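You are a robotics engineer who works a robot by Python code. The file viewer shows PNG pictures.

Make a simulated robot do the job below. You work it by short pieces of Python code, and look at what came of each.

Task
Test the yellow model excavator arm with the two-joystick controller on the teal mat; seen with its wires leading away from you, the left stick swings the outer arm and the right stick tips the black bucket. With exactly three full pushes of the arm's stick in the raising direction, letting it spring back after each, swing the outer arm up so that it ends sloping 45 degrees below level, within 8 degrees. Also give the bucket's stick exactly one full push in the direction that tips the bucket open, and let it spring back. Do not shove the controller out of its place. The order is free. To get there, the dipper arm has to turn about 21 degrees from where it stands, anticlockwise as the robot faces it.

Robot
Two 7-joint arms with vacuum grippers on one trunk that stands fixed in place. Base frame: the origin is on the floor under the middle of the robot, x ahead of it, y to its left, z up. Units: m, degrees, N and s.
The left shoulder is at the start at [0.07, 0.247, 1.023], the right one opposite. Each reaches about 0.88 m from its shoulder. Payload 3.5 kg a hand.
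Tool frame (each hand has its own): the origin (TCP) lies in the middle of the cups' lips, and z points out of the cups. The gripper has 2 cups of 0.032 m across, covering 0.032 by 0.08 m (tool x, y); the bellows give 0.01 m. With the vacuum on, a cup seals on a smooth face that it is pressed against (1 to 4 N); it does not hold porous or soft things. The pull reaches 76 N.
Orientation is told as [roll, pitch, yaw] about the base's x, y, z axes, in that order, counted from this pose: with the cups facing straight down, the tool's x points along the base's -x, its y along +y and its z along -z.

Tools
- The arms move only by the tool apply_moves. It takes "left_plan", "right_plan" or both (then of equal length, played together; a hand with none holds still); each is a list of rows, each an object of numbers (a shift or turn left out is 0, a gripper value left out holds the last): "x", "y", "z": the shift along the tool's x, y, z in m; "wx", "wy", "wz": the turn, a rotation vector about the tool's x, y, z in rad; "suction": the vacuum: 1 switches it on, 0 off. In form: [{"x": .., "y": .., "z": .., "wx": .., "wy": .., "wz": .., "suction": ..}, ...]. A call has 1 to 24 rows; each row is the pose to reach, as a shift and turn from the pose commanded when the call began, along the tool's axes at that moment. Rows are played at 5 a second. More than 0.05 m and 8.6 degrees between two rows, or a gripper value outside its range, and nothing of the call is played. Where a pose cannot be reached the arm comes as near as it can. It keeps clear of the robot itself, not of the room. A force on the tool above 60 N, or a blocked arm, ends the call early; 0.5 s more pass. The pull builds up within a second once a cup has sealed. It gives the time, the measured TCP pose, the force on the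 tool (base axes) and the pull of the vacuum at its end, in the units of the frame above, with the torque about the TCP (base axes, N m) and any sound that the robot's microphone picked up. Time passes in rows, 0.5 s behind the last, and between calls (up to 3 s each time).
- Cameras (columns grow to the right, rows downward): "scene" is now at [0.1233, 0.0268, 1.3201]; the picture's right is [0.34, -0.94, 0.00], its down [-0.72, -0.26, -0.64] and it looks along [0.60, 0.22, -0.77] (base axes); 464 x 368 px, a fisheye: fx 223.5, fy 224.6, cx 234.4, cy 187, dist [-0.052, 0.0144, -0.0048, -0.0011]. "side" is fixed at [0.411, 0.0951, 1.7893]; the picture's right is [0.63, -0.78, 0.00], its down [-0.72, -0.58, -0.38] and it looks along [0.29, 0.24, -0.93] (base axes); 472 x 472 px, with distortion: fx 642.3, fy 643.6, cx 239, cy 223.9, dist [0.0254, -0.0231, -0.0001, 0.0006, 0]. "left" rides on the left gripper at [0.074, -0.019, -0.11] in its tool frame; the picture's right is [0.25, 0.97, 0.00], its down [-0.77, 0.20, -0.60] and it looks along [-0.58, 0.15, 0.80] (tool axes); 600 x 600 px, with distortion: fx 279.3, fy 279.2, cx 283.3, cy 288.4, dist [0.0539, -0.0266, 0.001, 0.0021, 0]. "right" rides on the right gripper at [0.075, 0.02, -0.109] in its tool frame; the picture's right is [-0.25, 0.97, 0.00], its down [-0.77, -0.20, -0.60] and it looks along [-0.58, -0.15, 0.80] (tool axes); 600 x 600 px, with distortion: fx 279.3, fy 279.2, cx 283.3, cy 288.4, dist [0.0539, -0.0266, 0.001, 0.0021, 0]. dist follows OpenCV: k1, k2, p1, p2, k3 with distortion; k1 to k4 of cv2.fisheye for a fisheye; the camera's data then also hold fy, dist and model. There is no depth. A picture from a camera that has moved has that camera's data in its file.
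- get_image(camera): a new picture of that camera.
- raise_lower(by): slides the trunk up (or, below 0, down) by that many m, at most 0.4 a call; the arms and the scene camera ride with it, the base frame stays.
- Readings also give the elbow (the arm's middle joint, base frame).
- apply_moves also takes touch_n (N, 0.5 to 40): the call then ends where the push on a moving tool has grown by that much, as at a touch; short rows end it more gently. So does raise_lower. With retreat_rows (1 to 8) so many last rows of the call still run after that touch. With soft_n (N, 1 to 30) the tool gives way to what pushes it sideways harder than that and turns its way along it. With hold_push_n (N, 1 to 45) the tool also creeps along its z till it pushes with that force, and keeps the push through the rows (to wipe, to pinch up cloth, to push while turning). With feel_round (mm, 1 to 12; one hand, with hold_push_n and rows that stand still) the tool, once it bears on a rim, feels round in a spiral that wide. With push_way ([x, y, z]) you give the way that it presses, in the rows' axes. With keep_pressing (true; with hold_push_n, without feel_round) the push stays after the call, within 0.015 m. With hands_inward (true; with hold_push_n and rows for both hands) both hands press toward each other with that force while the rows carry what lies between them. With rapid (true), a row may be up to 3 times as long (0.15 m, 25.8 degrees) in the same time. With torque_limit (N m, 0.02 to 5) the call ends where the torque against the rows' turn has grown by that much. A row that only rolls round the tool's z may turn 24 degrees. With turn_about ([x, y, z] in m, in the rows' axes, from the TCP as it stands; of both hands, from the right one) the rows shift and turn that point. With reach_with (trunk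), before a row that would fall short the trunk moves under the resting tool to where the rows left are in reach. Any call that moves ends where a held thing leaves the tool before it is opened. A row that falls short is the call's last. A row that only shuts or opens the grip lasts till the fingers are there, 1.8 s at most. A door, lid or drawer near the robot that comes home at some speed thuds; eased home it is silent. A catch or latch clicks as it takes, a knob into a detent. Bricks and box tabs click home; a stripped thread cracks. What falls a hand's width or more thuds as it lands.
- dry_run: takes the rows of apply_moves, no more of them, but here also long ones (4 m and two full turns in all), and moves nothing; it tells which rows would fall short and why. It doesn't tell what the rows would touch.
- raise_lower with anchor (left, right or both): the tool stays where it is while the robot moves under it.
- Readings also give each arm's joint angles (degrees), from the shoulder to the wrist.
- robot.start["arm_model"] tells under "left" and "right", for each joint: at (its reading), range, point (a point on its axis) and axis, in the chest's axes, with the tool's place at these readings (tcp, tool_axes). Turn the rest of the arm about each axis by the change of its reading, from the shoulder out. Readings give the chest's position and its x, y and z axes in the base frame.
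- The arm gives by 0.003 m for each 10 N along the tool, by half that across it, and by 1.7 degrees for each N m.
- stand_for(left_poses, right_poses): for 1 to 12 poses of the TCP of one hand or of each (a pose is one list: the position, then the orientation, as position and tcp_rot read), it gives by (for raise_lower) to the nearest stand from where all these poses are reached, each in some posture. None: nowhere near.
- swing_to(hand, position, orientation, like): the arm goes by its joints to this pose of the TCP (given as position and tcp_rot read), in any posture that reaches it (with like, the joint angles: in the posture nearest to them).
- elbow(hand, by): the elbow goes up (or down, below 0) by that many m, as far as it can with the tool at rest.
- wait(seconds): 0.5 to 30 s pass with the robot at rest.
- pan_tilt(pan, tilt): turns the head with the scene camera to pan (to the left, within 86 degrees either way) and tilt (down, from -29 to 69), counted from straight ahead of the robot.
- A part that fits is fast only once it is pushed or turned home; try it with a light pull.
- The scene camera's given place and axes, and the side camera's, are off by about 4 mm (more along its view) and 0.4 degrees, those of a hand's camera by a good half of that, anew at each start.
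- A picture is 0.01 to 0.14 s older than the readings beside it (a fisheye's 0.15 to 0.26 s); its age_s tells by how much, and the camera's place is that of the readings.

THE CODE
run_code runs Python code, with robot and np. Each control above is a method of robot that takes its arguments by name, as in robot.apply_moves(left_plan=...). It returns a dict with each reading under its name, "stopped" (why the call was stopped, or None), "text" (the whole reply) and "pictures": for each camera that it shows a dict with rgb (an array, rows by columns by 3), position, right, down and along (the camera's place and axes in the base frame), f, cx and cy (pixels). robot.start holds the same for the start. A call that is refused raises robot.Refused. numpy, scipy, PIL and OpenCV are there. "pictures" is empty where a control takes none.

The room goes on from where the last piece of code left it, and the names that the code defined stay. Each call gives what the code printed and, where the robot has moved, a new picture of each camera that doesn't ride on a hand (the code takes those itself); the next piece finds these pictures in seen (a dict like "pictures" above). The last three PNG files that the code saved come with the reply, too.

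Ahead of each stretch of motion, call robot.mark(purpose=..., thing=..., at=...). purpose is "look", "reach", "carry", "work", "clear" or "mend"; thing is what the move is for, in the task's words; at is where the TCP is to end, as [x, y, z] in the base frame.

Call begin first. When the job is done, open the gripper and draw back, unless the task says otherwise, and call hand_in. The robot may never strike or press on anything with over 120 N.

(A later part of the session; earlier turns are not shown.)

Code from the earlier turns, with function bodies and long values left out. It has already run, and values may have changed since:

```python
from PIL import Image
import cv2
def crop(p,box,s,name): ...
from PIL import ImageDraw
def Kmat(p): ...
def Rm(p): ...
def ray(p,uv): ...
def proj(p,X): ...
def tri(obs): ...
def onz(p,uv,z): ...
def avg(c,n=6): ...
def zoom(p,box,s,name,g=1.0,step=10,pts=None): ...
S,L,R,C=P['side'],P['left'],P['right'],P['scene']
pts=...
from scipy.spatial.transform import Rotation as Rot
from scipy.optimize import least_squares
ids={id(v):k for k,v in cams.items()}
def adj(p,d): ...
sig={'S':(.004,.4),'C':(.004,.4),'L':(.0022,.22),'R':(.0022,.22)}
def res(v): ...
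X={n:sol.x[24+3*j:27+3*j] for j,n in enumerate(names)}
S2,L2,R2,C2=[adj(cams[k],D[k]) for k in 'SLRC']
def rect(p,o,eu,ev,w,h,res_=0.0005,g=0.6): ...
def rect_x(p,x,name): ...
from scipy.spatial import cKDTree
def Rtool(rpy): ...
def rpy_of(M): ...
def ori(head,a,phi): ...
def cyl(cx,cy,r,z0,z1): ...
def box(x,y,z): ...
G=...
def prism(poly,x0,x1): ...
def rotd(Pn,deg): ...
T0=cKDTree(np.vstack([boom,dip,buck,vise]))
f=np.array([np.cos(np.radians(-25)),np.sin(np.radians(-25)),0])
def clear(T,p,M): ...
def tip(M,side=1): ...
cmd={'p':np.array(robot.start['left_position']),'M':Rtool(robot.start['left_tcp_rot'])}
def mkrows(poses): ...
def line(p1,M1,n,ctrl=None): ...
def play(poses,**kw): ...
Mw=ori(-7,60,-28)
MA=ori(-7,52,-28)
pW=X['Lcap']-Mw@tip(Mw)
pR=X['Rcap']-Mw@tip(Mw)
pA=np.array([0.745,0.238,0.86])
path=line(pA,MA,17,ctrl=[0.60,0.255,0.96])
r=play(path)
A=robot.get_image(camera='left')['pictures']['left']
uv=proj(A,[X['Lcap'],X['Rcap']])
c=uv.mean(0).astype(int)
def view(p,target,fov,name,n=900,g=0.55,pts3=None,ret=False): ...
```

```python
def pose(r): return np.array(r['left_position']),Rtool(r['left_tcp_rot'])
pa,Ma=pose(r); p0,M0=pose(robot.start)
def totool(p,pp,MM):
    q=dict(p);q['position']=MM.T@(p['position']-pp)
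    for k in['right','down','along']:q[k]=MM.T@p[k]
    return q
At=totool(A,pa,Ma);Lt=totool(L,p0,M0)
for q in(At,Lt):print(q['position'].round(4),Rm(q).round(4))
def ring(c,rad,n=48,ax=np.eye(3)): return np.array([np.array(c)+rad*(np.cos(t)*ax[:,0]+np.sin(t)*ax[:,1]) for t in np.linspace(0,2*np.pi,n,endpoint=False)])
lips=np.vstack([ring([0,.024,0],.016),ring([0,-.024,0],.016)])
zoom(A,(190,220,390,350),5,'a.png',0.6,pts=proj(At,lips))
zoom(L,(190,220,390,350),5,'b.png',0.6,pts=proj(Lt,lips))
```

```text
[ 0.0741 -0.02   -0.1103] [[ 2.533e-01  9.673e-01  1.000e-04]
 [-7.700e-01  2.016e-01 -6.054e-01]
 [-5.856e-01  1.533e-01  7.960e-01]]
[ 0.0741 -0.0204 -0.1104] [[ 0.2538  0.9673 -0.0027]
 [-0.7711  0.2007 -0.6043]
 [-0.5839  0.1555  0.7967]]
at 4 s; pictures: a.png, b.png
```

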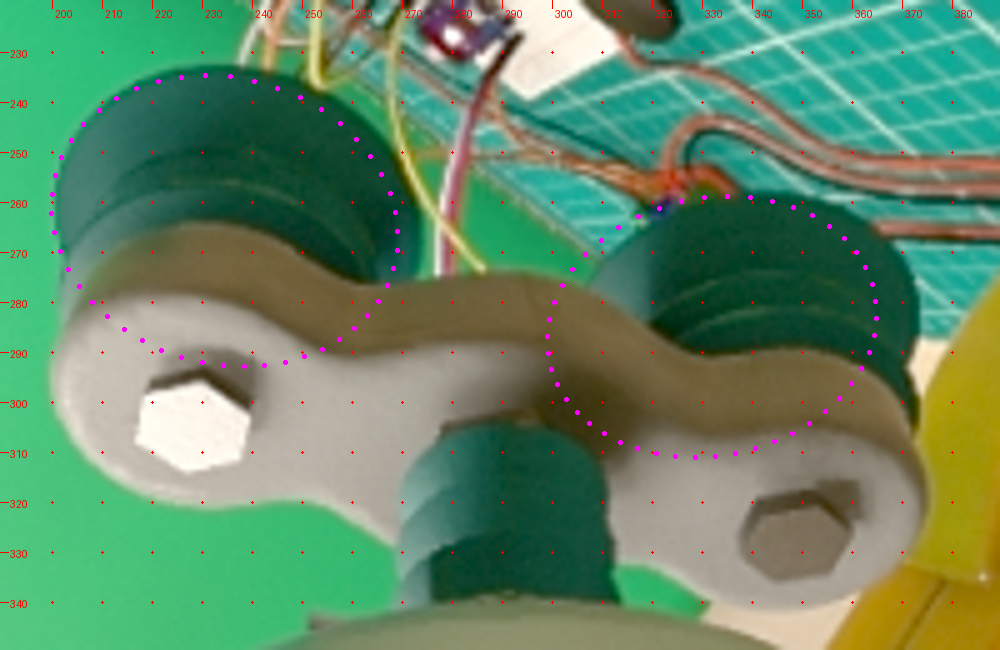

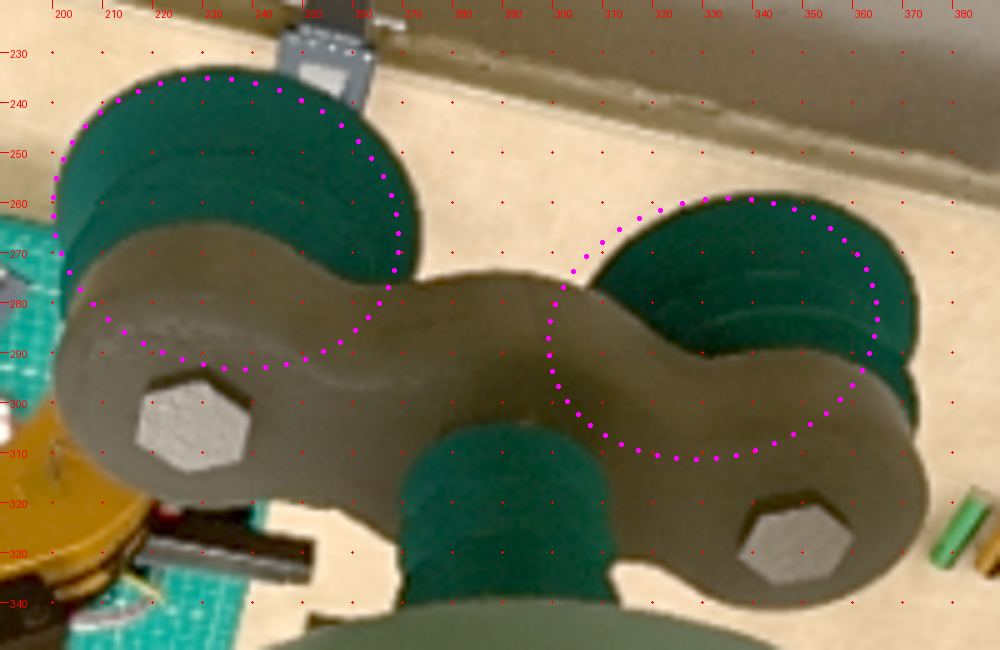

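```python
from scipy.ndimage import map_coordinates
pr,Mr=np.array(robot.start['right_position']),Rtool(robot.start['right_tcp_rot'])
Rt=totool(R,pr,Mr)
def edges(p,c,angs,r0,r1,ch=0):
    a=p['rgb'][...,ch].astype(float);o=[]
    for t in np.radians(angs):
        rr=np.arange(r0,r1,.1);u=c[0]+rr*np.cos(t);v=c[1]-rr*np.sin(t)
        s=map_coordinates(a,[v,u],order=3);g=np.gradient(s);i=g.argmax()
        if g[i]>2.5:o.append((u[i],v[i]))
    return np.array(o)
eL=[np.vstack([edges(L,(237,263),list(range(-10,40,8))+list(range(80,170,8)),24,42)]),edges(L,(339,285),range(-5,160,8),21,40)]
eR=[edges(R,(236,281),range(25,185,8),21,40),edges(R,(334,258),range(30,190,8),24,42)]
zoom(L,(190,220,390,350),5,'a.png',0.6,pts=np.vstack(eL))
zoom(R,(190,215,390,345),5,'b.png',0.6,pts=np.vstack(eR+[proj(Rt,lips)]))
zoom(A,(235,70,375,235),6,'c.png',0.6)
```

```text
at 4 s; pictures: a.png, b.png, c.png
```

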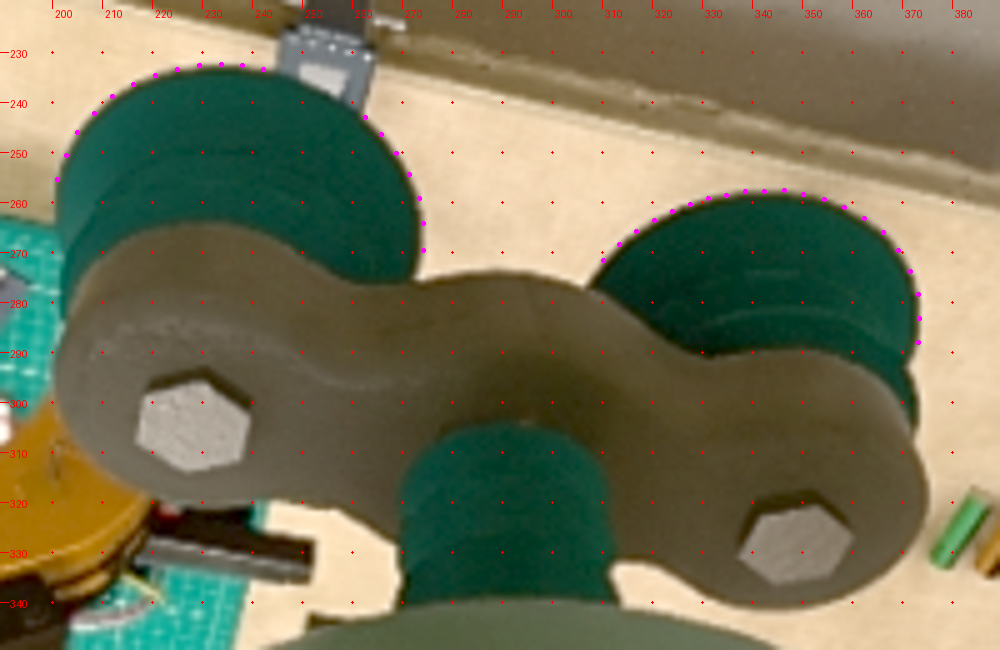

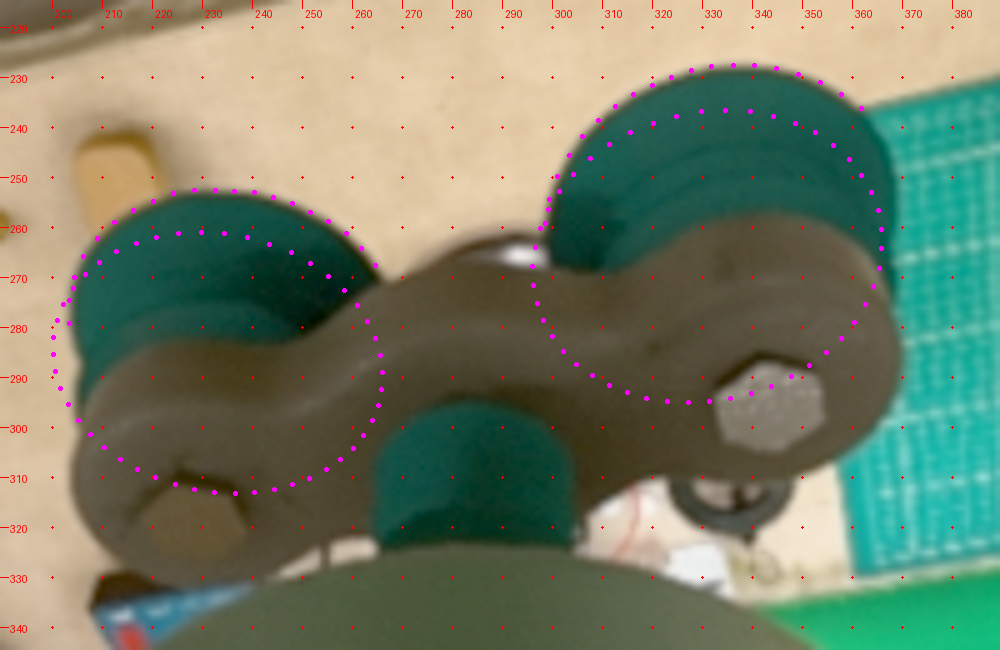

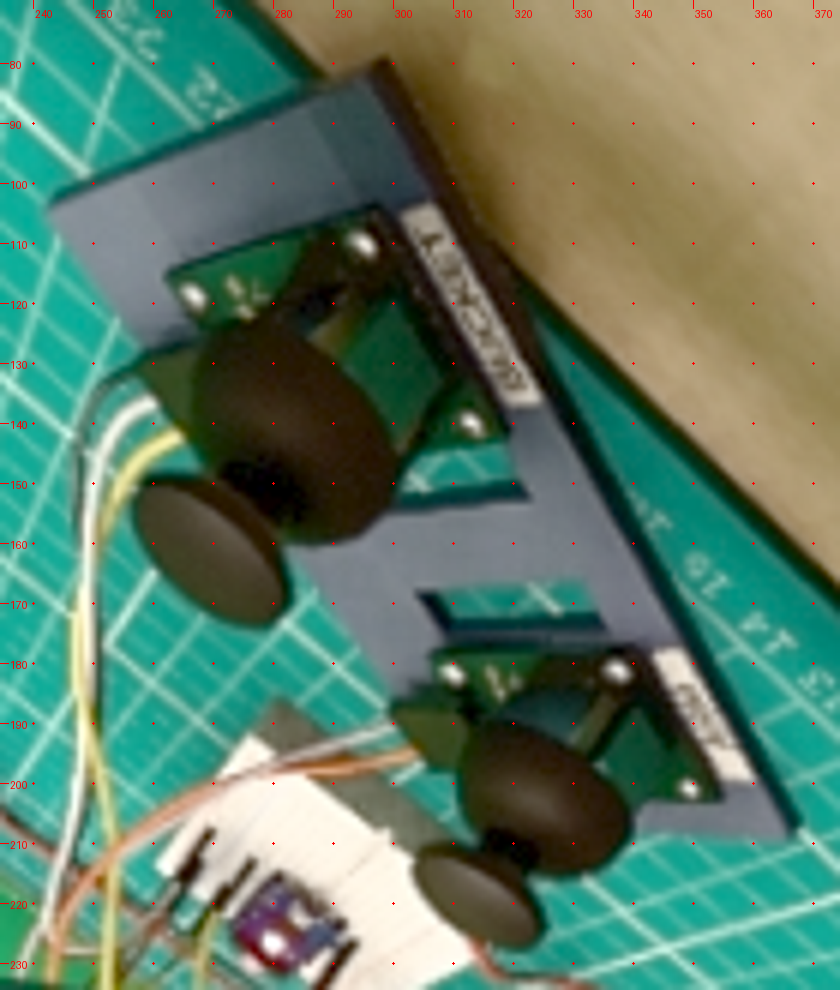

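```python
ct=np.array([0.0741,-0.0194,-0.1101]);u_,_,v_=np.linalg.svd((Rm(At)+Rm(Lt))/2);cR=u_@v_
def toolpose(p):
    M=Rm(p).T@cR;u_,_,v_=np.linalg.svd(M);M=u_@v_;return p['position']-M@ct,M
def adjtool(p,d,M): return adj(p,np.concatenate([M@d[:3],M@d[3:]]))
pts['Lcap'].append((A,(314.2,218.9)));pts['Rcap'].append((A,(269.5,161.6)))
pts['plate near right'].append((A,(296.5,81.3)));pts['plate near left'].append((A,(366,209.3)));pts['plate far right'].append((A,(242.3,104)))
pts['footdot'].append((A,(748/1.6-.5,429.5/1.6-.5)));pts['boomdot2'].append((A,(155.5/1.6-.5,882.5/1.6-.5)));pts['white'].append((A,(211.5,170)))
pts['sLnr']=[(S,(312,226.3)),(A,(337.3,181.2))];pts['sLnl']=[(S,(306,216.2)),(A,(349.4,200.8)),(L,(188.3,277))]
pts['sLfr']=[(S,(326.8,219.6)),(A,(310,181.8)),(L,(173.7,279.8))]
pts['sRfr']=[(S,(343.3,247.4)),(A,(266.6,118.8))];pts['sRnl']=[(S,(322,244.2)),(A,(313,139.8))];pts['sRnr']=[(S,(328.4,254.8)),(A,(295,110)),(L,(155,257.3))]
names=list(pts);ids[id(A)]='A'
pL,ML=toolpose(L);pA_,MA_=toolpose(A)
def mk(v): return {'S':adj(S,v[0:6]),'L':adjtool(L,v[6:12],ML),'A':adjtool(A,v[6:12],MA_),'R':adjtool(R,v[12:18],Mr),'C':adj(C,v[18:24])}
def lipres(cam,pp,MM,E,ys,rad):
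    q=totool(cam,pp,MM);o=[]
    for e,y in zip(E,ys):
        for uv in e: o.append((np.linalg.norm(onz(q,uv,-0.0005)[:2]-[0,y])-rad)/0.0004)
    return o
def res(v):
    cs=mk(v);r=[]
    for i,k in enumerate('SLRC'):
        r+=list(v[6*i:6*i+3]/(sig[k][0]*1.15))+list(np.degrees(v[6*i+3:6*i+6])/sig[k][1])
    r+=[v[24]/.0003,v[25]/.0006]
    for j,n in enumerate(names):
        for p,uv in pts[n]: r+=list((proj(cs[ids[id(p)]],v[26+3*j:29+3*j])[0]-uv)/0.5)
    r+=lipres(cs['L'],pL,ML,eL,[-.024-v[25],.024+v[25]],.0162+v[24])+lipres(cs['R'],pr,Mr,eR,[-.024-v[25],.024+v[25]],.0162+v[24])
    r+=list((proj(cs['S'],pL+ML@[0,-.024,0])[0]-(60.3,228.3))/1.0)
    r+=list((proj(cs['C'],pr)[0]-(385,85.2))/0.7)+list((proj(cs['C'],pL)[0]-(130.5,68.6))/0.7)
    return np.array(r)
v0=np.concatenate([np.zeros(26)]+[tri(pts[n])[0] for n in names])
sol=least_squares(res,v0,x_scale=0.003,loss='soft_l1');V=sol.x
for i,k in enumerate('SLRC'): print(k,(V[6*i:6*i+3]*1000).round(1),np.degrees(V[6*i+3:6*i+6]).round(2))
print(V[24:26],np.abs(res(V)).max(),res(V).std())
X={n:V[26+3*j:29+3*j] for j,n in enumerate(names)}
for n in X: print(n,X[n].round(4))
cs=mk(V);S2,L2,R2,C2,A2=[cs[k] for k in 'SLRCA']
def fixL(p): return adjtool(p,V[6:12],toolpose(p)[1])
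print(pA_,pa,pA)
d=X['plate near left']-X['plate near right'];print(np.degrees(np.arctan2(d[1],d[0]))-90)
d=X['Lcap']-X['Rcap'];print(np.degrees(np.arctan2(d[1],d[0]))-90)
c=X['Rcap']
view(A2,c-[0,0,.012],17,'b.png',g=0.45,pts3=np.vstack([ring(c,.0095),ring(c-[0,0,.017],.0122)]+[c-[0,0,z] for z in np.arange(0,.035,.005)]));
```

```text
S [-2.4 -1.1 -3.1] [-0.18 -0.12 -0.17]
L [-1.9 -2.3  1.4] [ 0.16 -0.04  0.01]
R [-0.1 -1.7 -5. ] [-0.01 -0.33  0.02]
C [ 2.4 -0.7  0.5] [-0.08 -0.29 -0.22]
[0.00041689 0.00042722] 1.9667744776722857 0.4037268634683654
Lcap [0.8229 0.254  0.7979]
Rcap [0.799  0.2025 0.7982]
plate near right [0.7724 0.1903 0.7666]
plate near left [0.8156 0.2834 0.7676]
plate far left [0.8671 0.2597 0.7665]
plate far right [0.8235 0.1666 0.7677]
pivot [0.7568 0.1907 1.0471]
rodpin [0.7636 0.2026 1.0992]
dot [0.7632 0.1717 1.0068]
linkpin [0.7596 0.1156 0.9897]
tooth [0.7463 0.15   0.8563]
matcorner [ 0.786  -0.0372  0.7612]
boomdot [0.7616 0.3108 0.9623]
boomdot2 [0.7626 0.2374 1.0084]
footdot [0.7628 0.344  0.7832]
white [0.9709 0.1556 0.7689]
redconn [1.0046 0.1738 0.7695]
green [0.9414 0.3488 0.7816]
sLnr [0.8085 0.2493 0.7708]
sLnl [0.8176 0.2685 0.7705]
sLfr [0.8342 0.2372 0.7713]
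sRfr [0.8104 0.1857 0.7714]
sRnl [0.7928 0.2169 0.771 ]
sRnr [0.784  0.1977 0.7711]
[0.74718672 0.23919793 0.86088915] [0.7472 0.2398 0.8604] [0.745 0.238 0.86 ]
-24.89144295012288
-24.937830251821083
at 4 s; pictures: b.png
```

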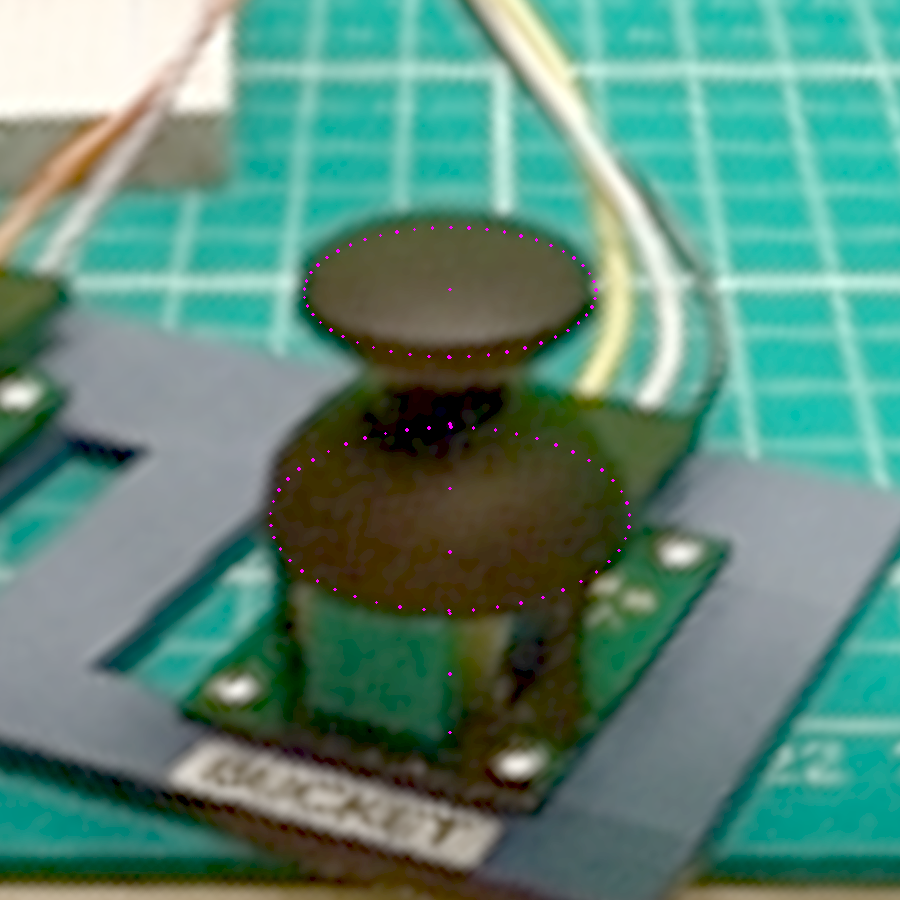

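```python
cmd['p']=(pA_+pa)/2
hd=np.array([np.cos(np.radians(-7)),np.sin(np.radians(-7)),0]);up=np.array([0,0,1.])
cupc=np.array([0,.0244,0]);dn=(tip(Mw)-[0,.024,0])/.016
cpt=cupc+.010*dn
Lc=X['Lcap']+[0,0,.0005];Rc=X['Rcap']+[0,0,.0003]
def fwd(c,s):
    dz=np.interp(s,[0,.002,.004,.007,.011,.014],[0,.0008,.0014,.002,.002,.0017])
    return c-.0095*hd+s*f+dz*up-Mw@cpt
pB=fwd(Lc,-.005)
path=line(pB,Mw,8,ctrl=pB-.03*hd+.008*up)
caps=cKDTree(np.vstack([ring(c+[0,0,dz],rr) for c in(Lc,Rc) for dz,rr in[(0,.0095),(.002,.006),(.003,.001),(-.012,.011)]]))
for p,M in path: print(p.round(4),clear(T0,p,M),clear(caps,p,M))
robot.mark(purpose='reach',thing="the arm's stick (left stick)",at=pB.tolist())
r=play(path);print(r['text'])
B=fixL(rawB:=robot.get_image(camera='left')['pictures']['left'])
pb,Mb=toolpose(rawB);print(pb,pB,rpy_of(Mb),rpy_of(Mw))
zoom(B,(0,0,600,600),1.6,'a.png',0.7,step=50)
view(B,Lc-[0,0,.008],36,'b.png',g=0.5,pts3=np.vstack([ring(Lc,.0095),ring(Lc-[0,0,.0175],.0122),ring(cupc,.0165)@Mb.T+pb,[Mb@cpt+pb]]+[X[k] for k in['sLnr','sLnl','sLfr']]));
```

```text
[0.7506 0.2394 0.8576] {'cups': 33, 'body': 40, 'cam': 120, 'wrist': 64} {'cups': 72, 'body': 126, 'cam': 179, 'wrist': 205}
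[0.7595 0.2391 0.8502] {'cups': 31, 'body': 38, 'cam': 111, 'wrist': 63} {'cups': 61, 'body': 115, 'cam': 167, 'wrist': 193}
[0.7715 0.2385 0.8408] {'cups': 30, 'body': 37, 'cam': 99, 'wrist': 62} {'cups': 46, 'body': 99, 'cam': 152, 'wrist': 178}
[0.7847 0.2377 0.8319] {'cups': 30, 'body': 37, 'cam': 88, 'wrist': 61} {'cups': 32, 'body': 83, 'cam': 136, 'wrist': 161}
[0.7971 0.2367 0.8248] {'cups': 31, 'body': 36, 'cam': 78, 'wrist': 61} {'cups': 22, 'body': 68, 'cam': 122, 'wrist': 146}
[0.8075 0.2357 0.8201] {'cups': 32, 'body': 36, 'cam': 71, 'wrist': 59} {'cups': 16, 'body': 57, 'cam': 110, 'wrist': 134}
[0.8144 0.2349 0.8177] {'cups': 33, 'body': 36, 'cam': 67, 'wrist': 57} {'cups': 11, 'body': 50, 'cam': 103, 'wrist': 127}
[0.817  0.2346 0.8169] {'cups': 33, 'body': 36, 'cam': 66, 'wrist': 56} {'cups': 9, 'body': 47, 'cam': 100, 'wrist': 124}
clock: 5.8
left_position: [0.8161, 0.2344, 0.8166]
left_tcp_rot: [-38.8, -49.8, 39.7]
left_force: [0.1, -0.8, -0.8]
left_torque: [0.02, 0.02, -0.01]
left_pull: 0.1
left_joint angles: [114.1, 0.7, -2.1, 72.6, -8.4, 18.1, 22.4]
left_elbow: [0.4113, 0.2524, 1.1404]
right_position: [0.5374, -0.1209, 1.2126]
right_tcp_rot: [0.0, -0.1, 0.0]
right_force: [0.0, 1.1, 0.3]
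right_torque: [0.01, -0.01, 0.01]
right_pull: 0.0
right_joint angles: [158.7, -10.4, 14.7, 61.3, 37.0, -96.8, -19.3]
right_elbow: [0.2272, -0.1727, 1.3365]
left joints allow a turn about the tool's z of: [230.0, -260.0]
trunk travel left (down, up): [-0.519, 0.321]
chest position: [0.0, -0.0005, 1.0234]
chest axes: [[1.0, 0.0, -0.0002], [0.0, 1.0, 0.0001], [0.0002, -0.0001, 1.0]]
head pan, tilt: [20.0, 50.0]
[0.8173908  0.23228964 0.81600754] [0.81700767 0.23461094 0.81694376] [-38.80184252 -49.91162729  39.38301049] [-39.11623643 -49.8763131   39.76042285]
at 6 s; pictures: scene, side, a.png, b.png
```

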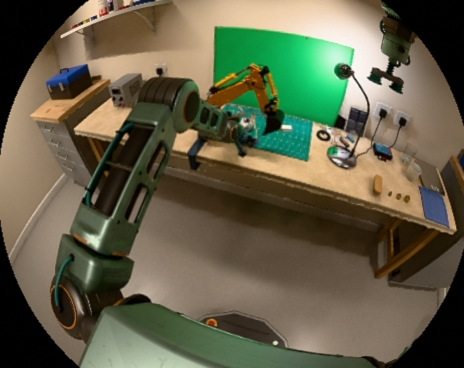

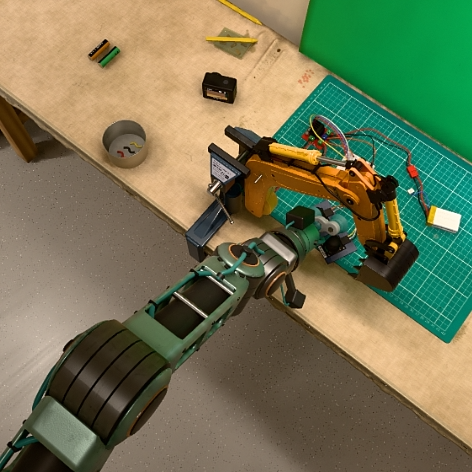

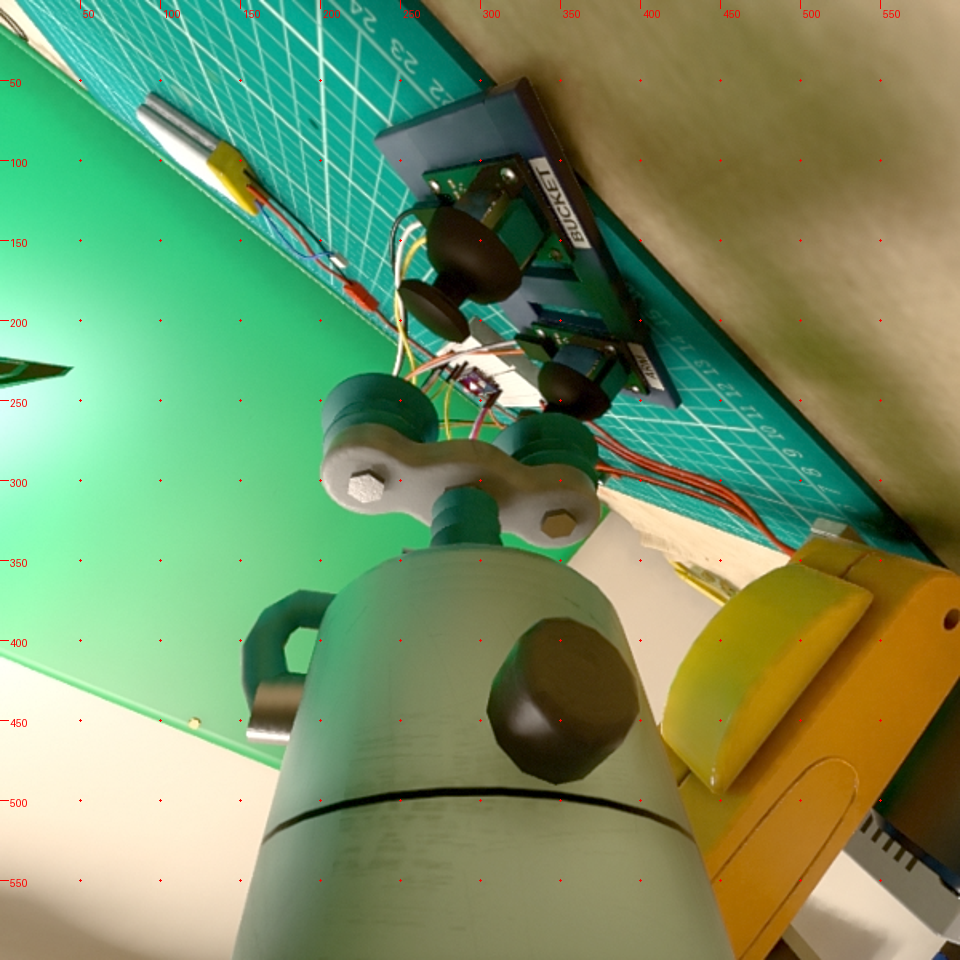

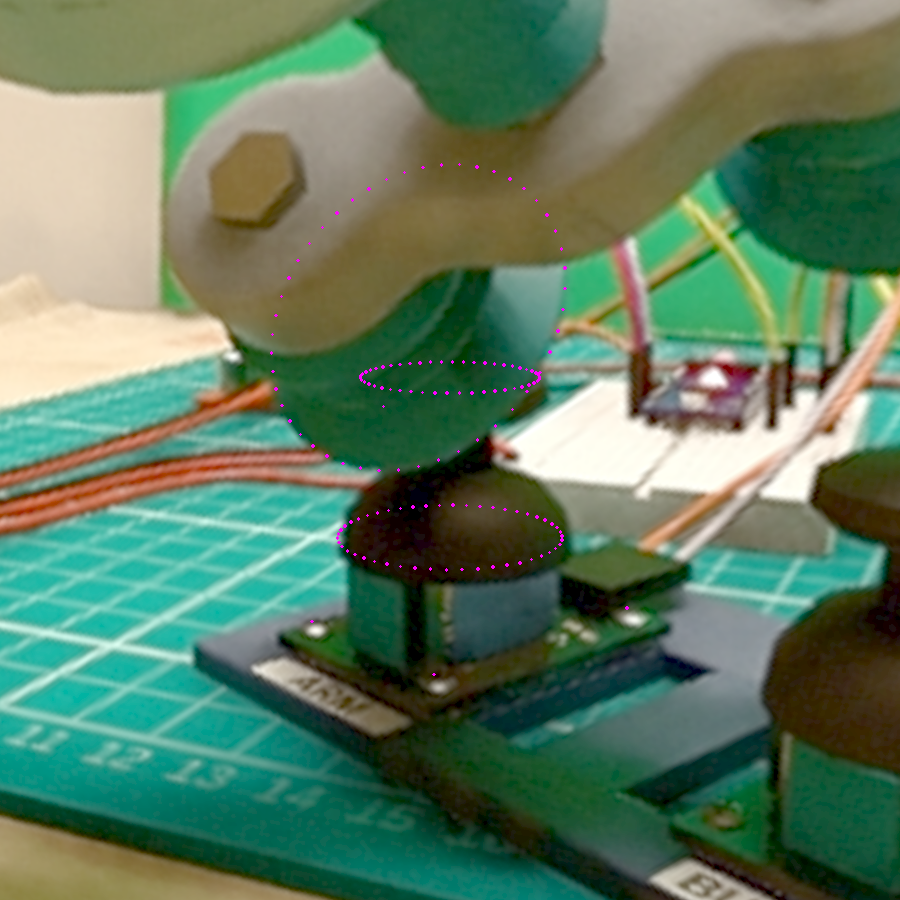

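```python
import time
for i in range(3):
    rr=robot.get_image(camera='left');rawB=rr['pictures']['left'];pb,Mb=toolpose(rawB);print(pb.round(4),rpy_of(Mb).round(2),rr.get('clock'))
B=fixL(rawB)
zoom(B,(225,40,435,270),4.3,'a.png',0.5,pts=proj(B,[X[k] for k in X if k[0] in 'spLR' and k!='pivot']))
# dipper tracker
piv=np.array([0,X['pivot'][1],X['pivot'][2]])
def rotd(Pn,deg,c=None):
    c=piv if c is None else c;return (Pn-c)@Rot.from_euler('x',-deg,degrees=True).as_matrix().T+c
def patch(poly,x,st=.0012):
    poly=np.array(poly);return np.array([[x,y,z] for y in np.arange(poly[:,0].min(),poly[:,0].max(),st) for z in np.arange(poly[:,1].min(),poly[:,1].max(),st*1.5) if cv2.pointPolygonTest((poly*1000).astype(np.float32),(y*1000,z*1000),False)>=0])
DP=patch([(.187,1.005),(.162,.95),(.150,.975),(.135,1.0),(.125,1.02),(.112,1.02),(.14,1.085),(.155,1.08),(.15,1.02),(.17,1.008)],.764)
angs=np.arange(-15,40,.25)
class Trk:
    def __init__(s,p,Pn):
        s.uv=np.array([proj(p,rotd(Pn,a)) for a in angs]).astype(np.float32)
        u=proj(p,Pn).astype(np.float32)[None];s.ref=s.samp(p['rgb'],u)[0]
    def samp(s,im,u):
        a=cv2.remap(cv2.GaussianBlur(im.astype(np.float32),(0,0),.7),u[...,0],u[...,1],cv2.INTER_LINEAR)
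        a=a-a.mean(1,keepdims=True);a=a.reshape(len(a),-1);return a/(np.linalg.norm(a,axis=1,keepdims=True)+1e-6)
    def __call__(s,im):
        c=s.samp(im,s.uv)@s.ref;i=int(np.clip(c.argmax(),1,len(c)-2));d=.5*(c[i-1]-c[i+1])/(c[i-1]-2*c[i]+c[i+1]);return round(float(angs[i]+.25*d),2),round(float(c[i]),3)
tS,tC,tR=Trk(S2,DP),Trk(C2,DP),Trk(R2,DP)
def img(c): return robot.get_image(camera=c)['pictures'][c]
for i in range(3):
    t=time.time();a=img('side');t1=time.time();x=tS(a['rgb']);t2=time.time()
    print(x,tC(img('scene')['rgb']),tR(img('right')['rgb']),t1-t,t2-t1)
zoom(a,(260,140,440,320),5,'b.png',0.6,pts=proj(S2,DP[::17]))
zoom(img('right'),(400,130,600,350),4.5,'c.png',0.6)
```

```text
[0.8174 0.2323 0.816 ] [-38.8  -49.91  39.38] None
[0.8174 0.2323 0.816 ] [-38.8  -49.91  39.38] None
[0.8174 0.2323 0.816 ] [-38.8  -49.91  39.38] None
(-0.03, 0.998) (0.24, 0.989) (-0.25, 0.991) 0.390291690826416 0.0093994140625
(-0.02, 0.998) (0.24, 0.989) (-0.27, 0.991) 0.3849613666534424 0.00923919677734375
(-0.02, 0.998) (0.24, 0.989) (-0.25, 0.991) 0.28114795684814453 0.009113788604736328
at 6 s; pictures: a.png, b.png, c.png
```

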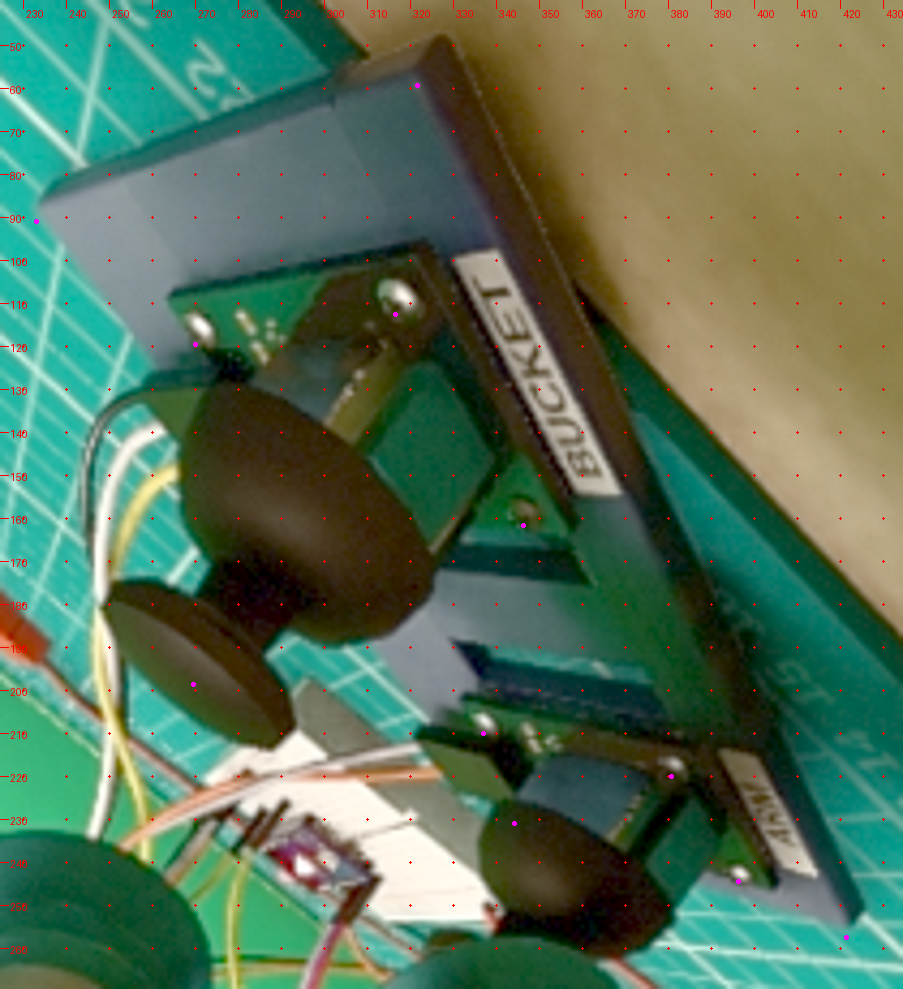

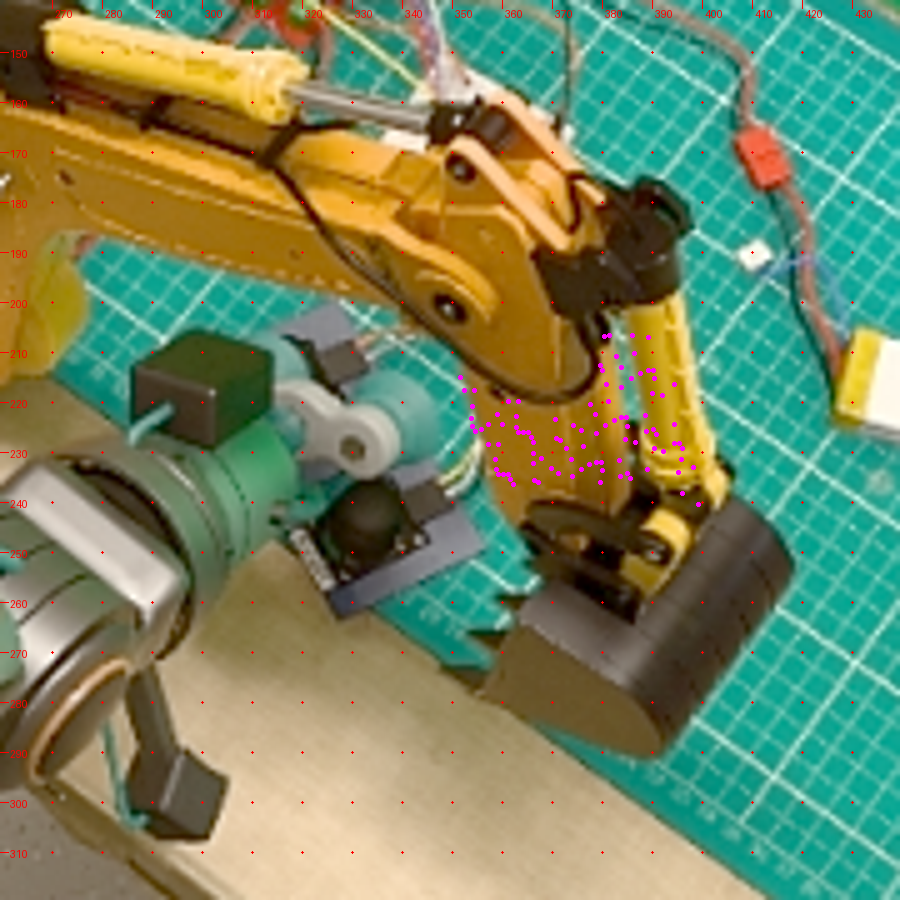

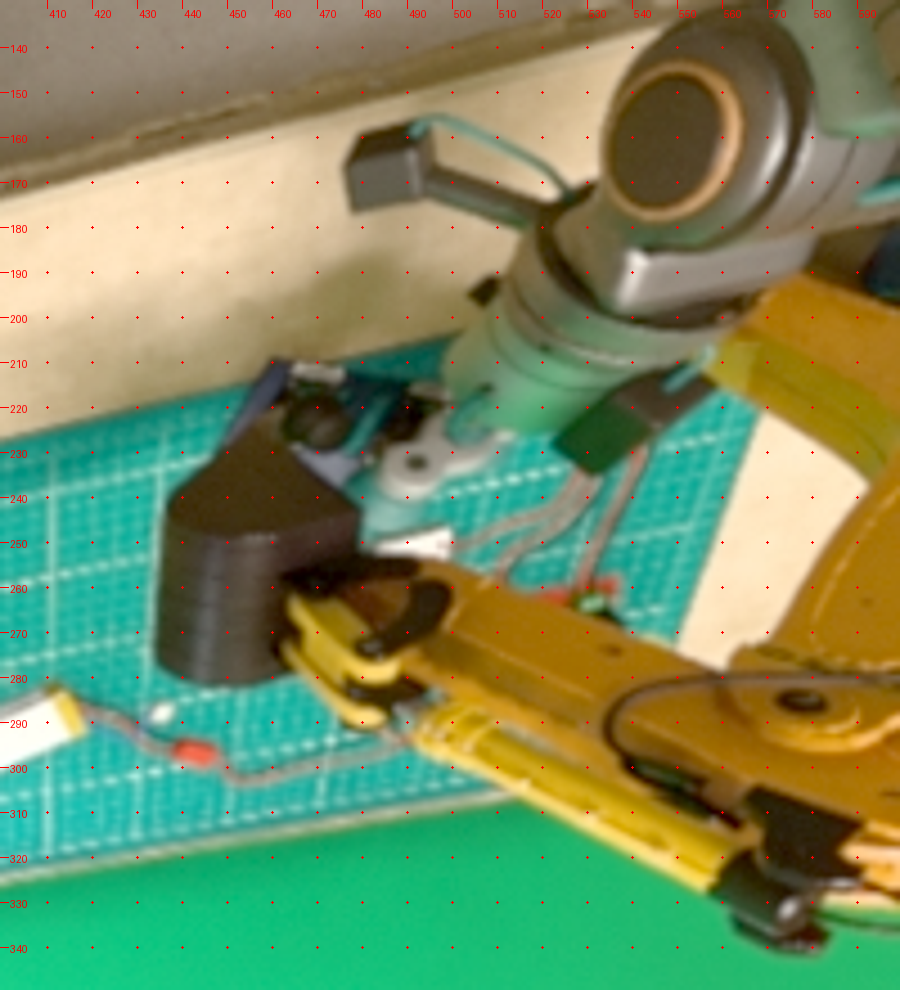

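```python
ctT=ct+V[6:9];cRT=cR@Rot.from_rotvec(V[9:12]).as_matrix().T
def camat(pp,MM,im):
    q=dict(A);q['rgb']=im;q['position']=pp+MM@ctT;q['right'],q['down'],q['along']=cRT@MM.T;return q
def pnp(obs,pp,MM):
    def rs(v):
        q=camat(pp+v[:3],Rot.from_rotvec(v[3:]).as_matrix()@MM,None)
        return np.concatenate([(proj(q,[X[k] for k in obs])-np.array(list(obs.values()))).ravel()/.7,v[:3]/.003,v[3:]/.004])
    s=least_squares(rs,np.zeros(6),x_scale=.001);return pp+s.x[:3],Rot.from_rotvec(s.x[3:]).as_matrix()@MM,np.abs(s.fun).max()
obsB={'sRfr':(271,115.5),'sRnr':(316.5,107.8),'sRnl':(346,158.3),'sLfr':(337.3,207.3),'sLnr':(381,217.5),'sLnl':(396.5,242.3),'plate near right':(321.8,54.5),'plate far right':(233,87.3),'plate near left':(421.5,254.7),'Rcap':(269.5,194.5),'white':(211.3,163)}
pb,Mb,e=pnp(obsB,pB,Mw);print((pb-pB)*1000,rpy_of(Mb),e)
B=camat(pb,Mb,rawB['rgb'])
view(B,Rc-[0,0,.012],30,'a.png',g=0.45,pts3=np.vstack([ring(Rc,.0095),ring(Rc-[0,0,.0175],.0122)]+[Rc-[0,0,z] for z in np.arange(-.005,.035,.005)]));
view(B,Lc-[0,0,.012],24,'b.png',g=0.45,pts3=np.vstack([ring(Lc,.0095),ring(Lc-[0,0,.0175],.0122)]+[Lc-[0,0,z] for z in np.arange(-.005,.035,.005)]));
```

```text
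[ 0.03606258 -1.44342554  0.20799708] [-39.26073438 -50.01243343  39.76017291] 0.9810687211626147
at 6 s; pictures: a.png, b.png
```

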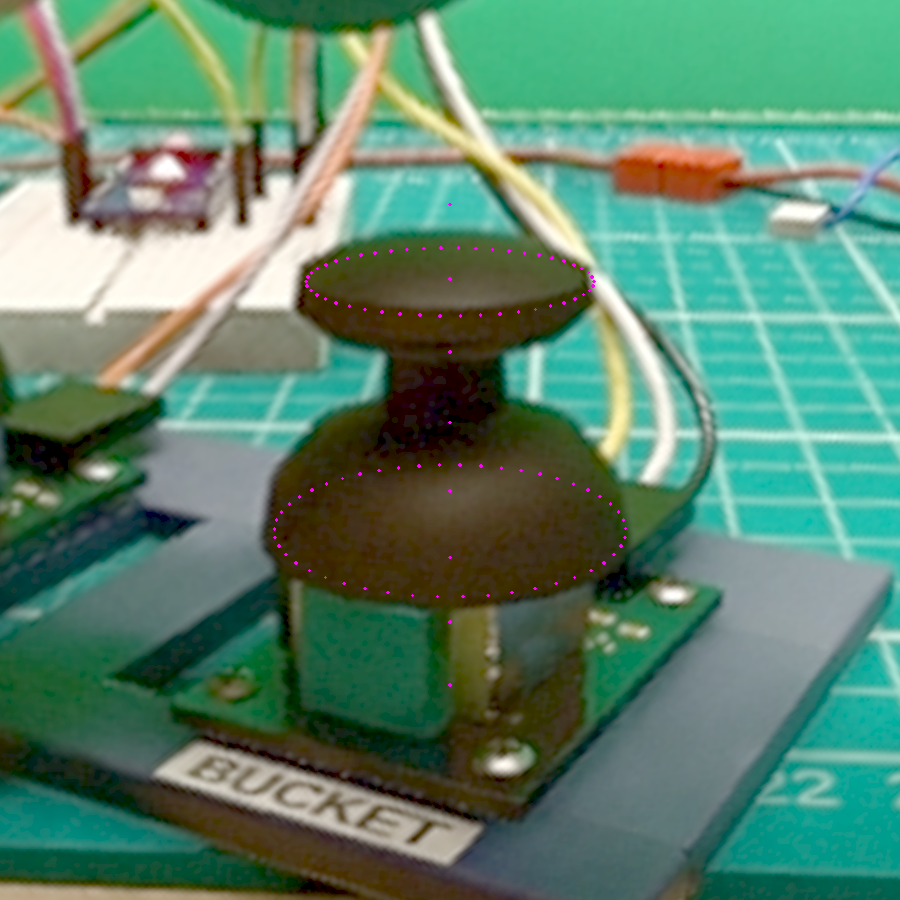

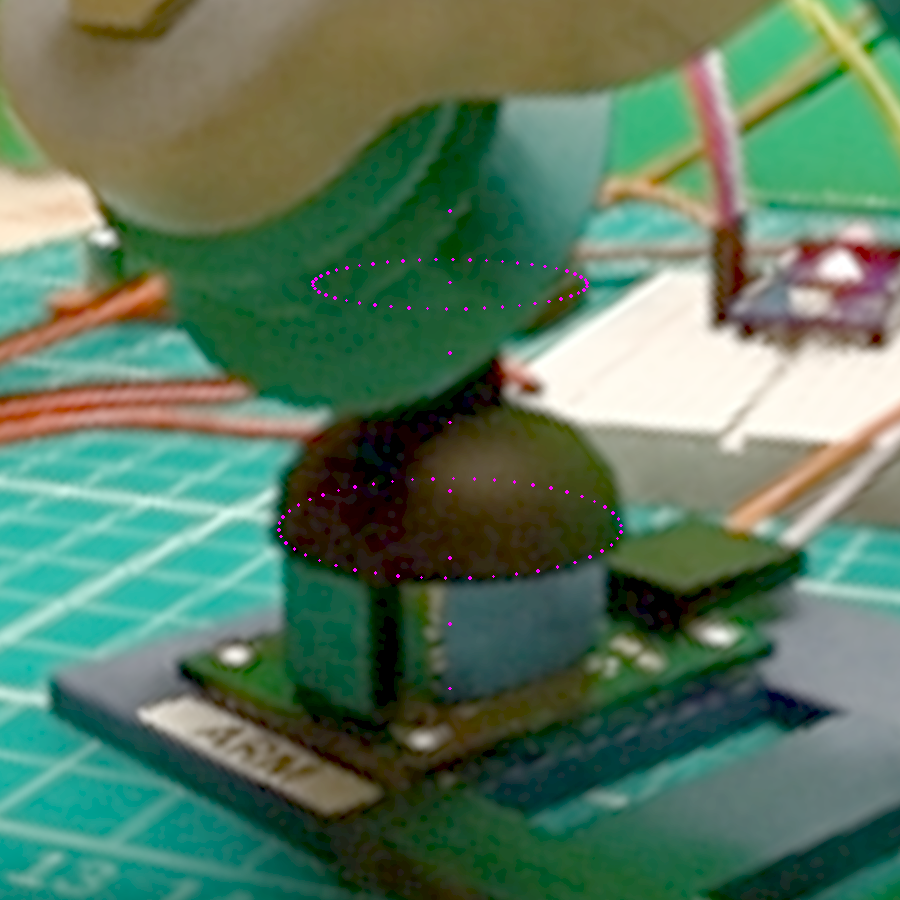

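```python
cmd['p']=pb.copy()
def fr(c,ss): return [(fwd(c,s/1000),Mw) for s in ss]
log=[]
def note(r,tag): log.append((tag,r['clock'],r['left_force'],r['left_position'],r['stopped']))
robot.mark(purpose='work',thing="the arm's stick (left stick)",at=fwd(Lc,.0128).tolist())
r=play(fr(Lc,[0,4.2]));note(r,'4.2')
H1=img('left');s1=img('side');d=tS(s1['rgb']);log.append(d)
H2=None
if abs(d[0])<0.25:
    r=play(fr(Lc,[6.2]));note(r,'6.2')
    H2=img('left');s2=img('side');d=tS(s2['rgb']);log.append(d)
if d[0]>=0.25:
    r=play(fr(Lc,[10,12.8,12.8,4,-4] if d[0]<3 else [12.8,12.8,3,-4]));note(r,'full+back')
else:
    r=play(fr(Lc,[0,-3]));note(r,'back')
s3=img('side');log.append(tS(s3['rgb']));log.append(tC(img('scene')['rgb']))
for x in log:print(x)
print(r['text'])
H3=img('left')
view(fixL(H1),Lc-[0,0,.012],24,'a.png',g=0.45)
if H2 is not None: view(fixL(H2),Lc-[0,0,.012],24,'b.png',g=0.45)
view(fixL(H3),Lc-[0,0,.012],24,'c.png',g=0.45);
```

```text
('4.2', 6.7, [0.2, -0.4, -0.7], [0.8243, 0.2316, 0.8181], None)
(-0.04, 0.997)
('6.2', 7.3, [1.1, -0.1, 0.1], [0.8252, 0.2304, 0.8188], None)
(-0.04, 0.997)
('back', 7.9, [0.4, -1.1, -0.2], [0.8163, 0.2342, 0.8176], None)
(-0.02, 0.998)
(0.23, 0.993)
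clock: 7.9
left_position: [0.8163, 0.2342, 0.8176]
left_tcp_rot: [-38.9, -50.0, 39.7]
left_force: [0.4, -1.1, -0.2]
left_torque: [-0.04, 0.01, -0.02]
left_pull: 0.1
left_joint angles: [114.1, 0.8, -2.0, 72.5, -8.5, 18.0, 22.3]
left_elbow: [0.4059, 0.2513, 1.1418]
right_position: [0.5373, -0.1207, 1.2126]
right_tcp_rot: [0.0, -0.1, 0.0]
right_force: [-0.3, -0.6, -0.2]
right_torque: [0.02, 0.05, -0.01]
right_pull: 0.0
right_joint angles: [158.7, -10.4, 14.7, 61.3, 37.0, -96.8, -19.3]
right_elbow: [0.2272, -0.1727, 1.3365]
left joints allow a turn about the tool's z of: [230.0, -260.0]
trunk travel left (down, up): [-0.519, 0.321]
chest position: [-0.0002, -0.0003, 1.0234]
chest axes: [[1.0, 0.0, 0.0], [0.0, 1.0, -0.0001], [0.0, 0.0001, 1.0]]
head pan, tilt: [20.0, 50.0]
at 8 s; pictures: scene, side, a.png, b.png, c.png
```

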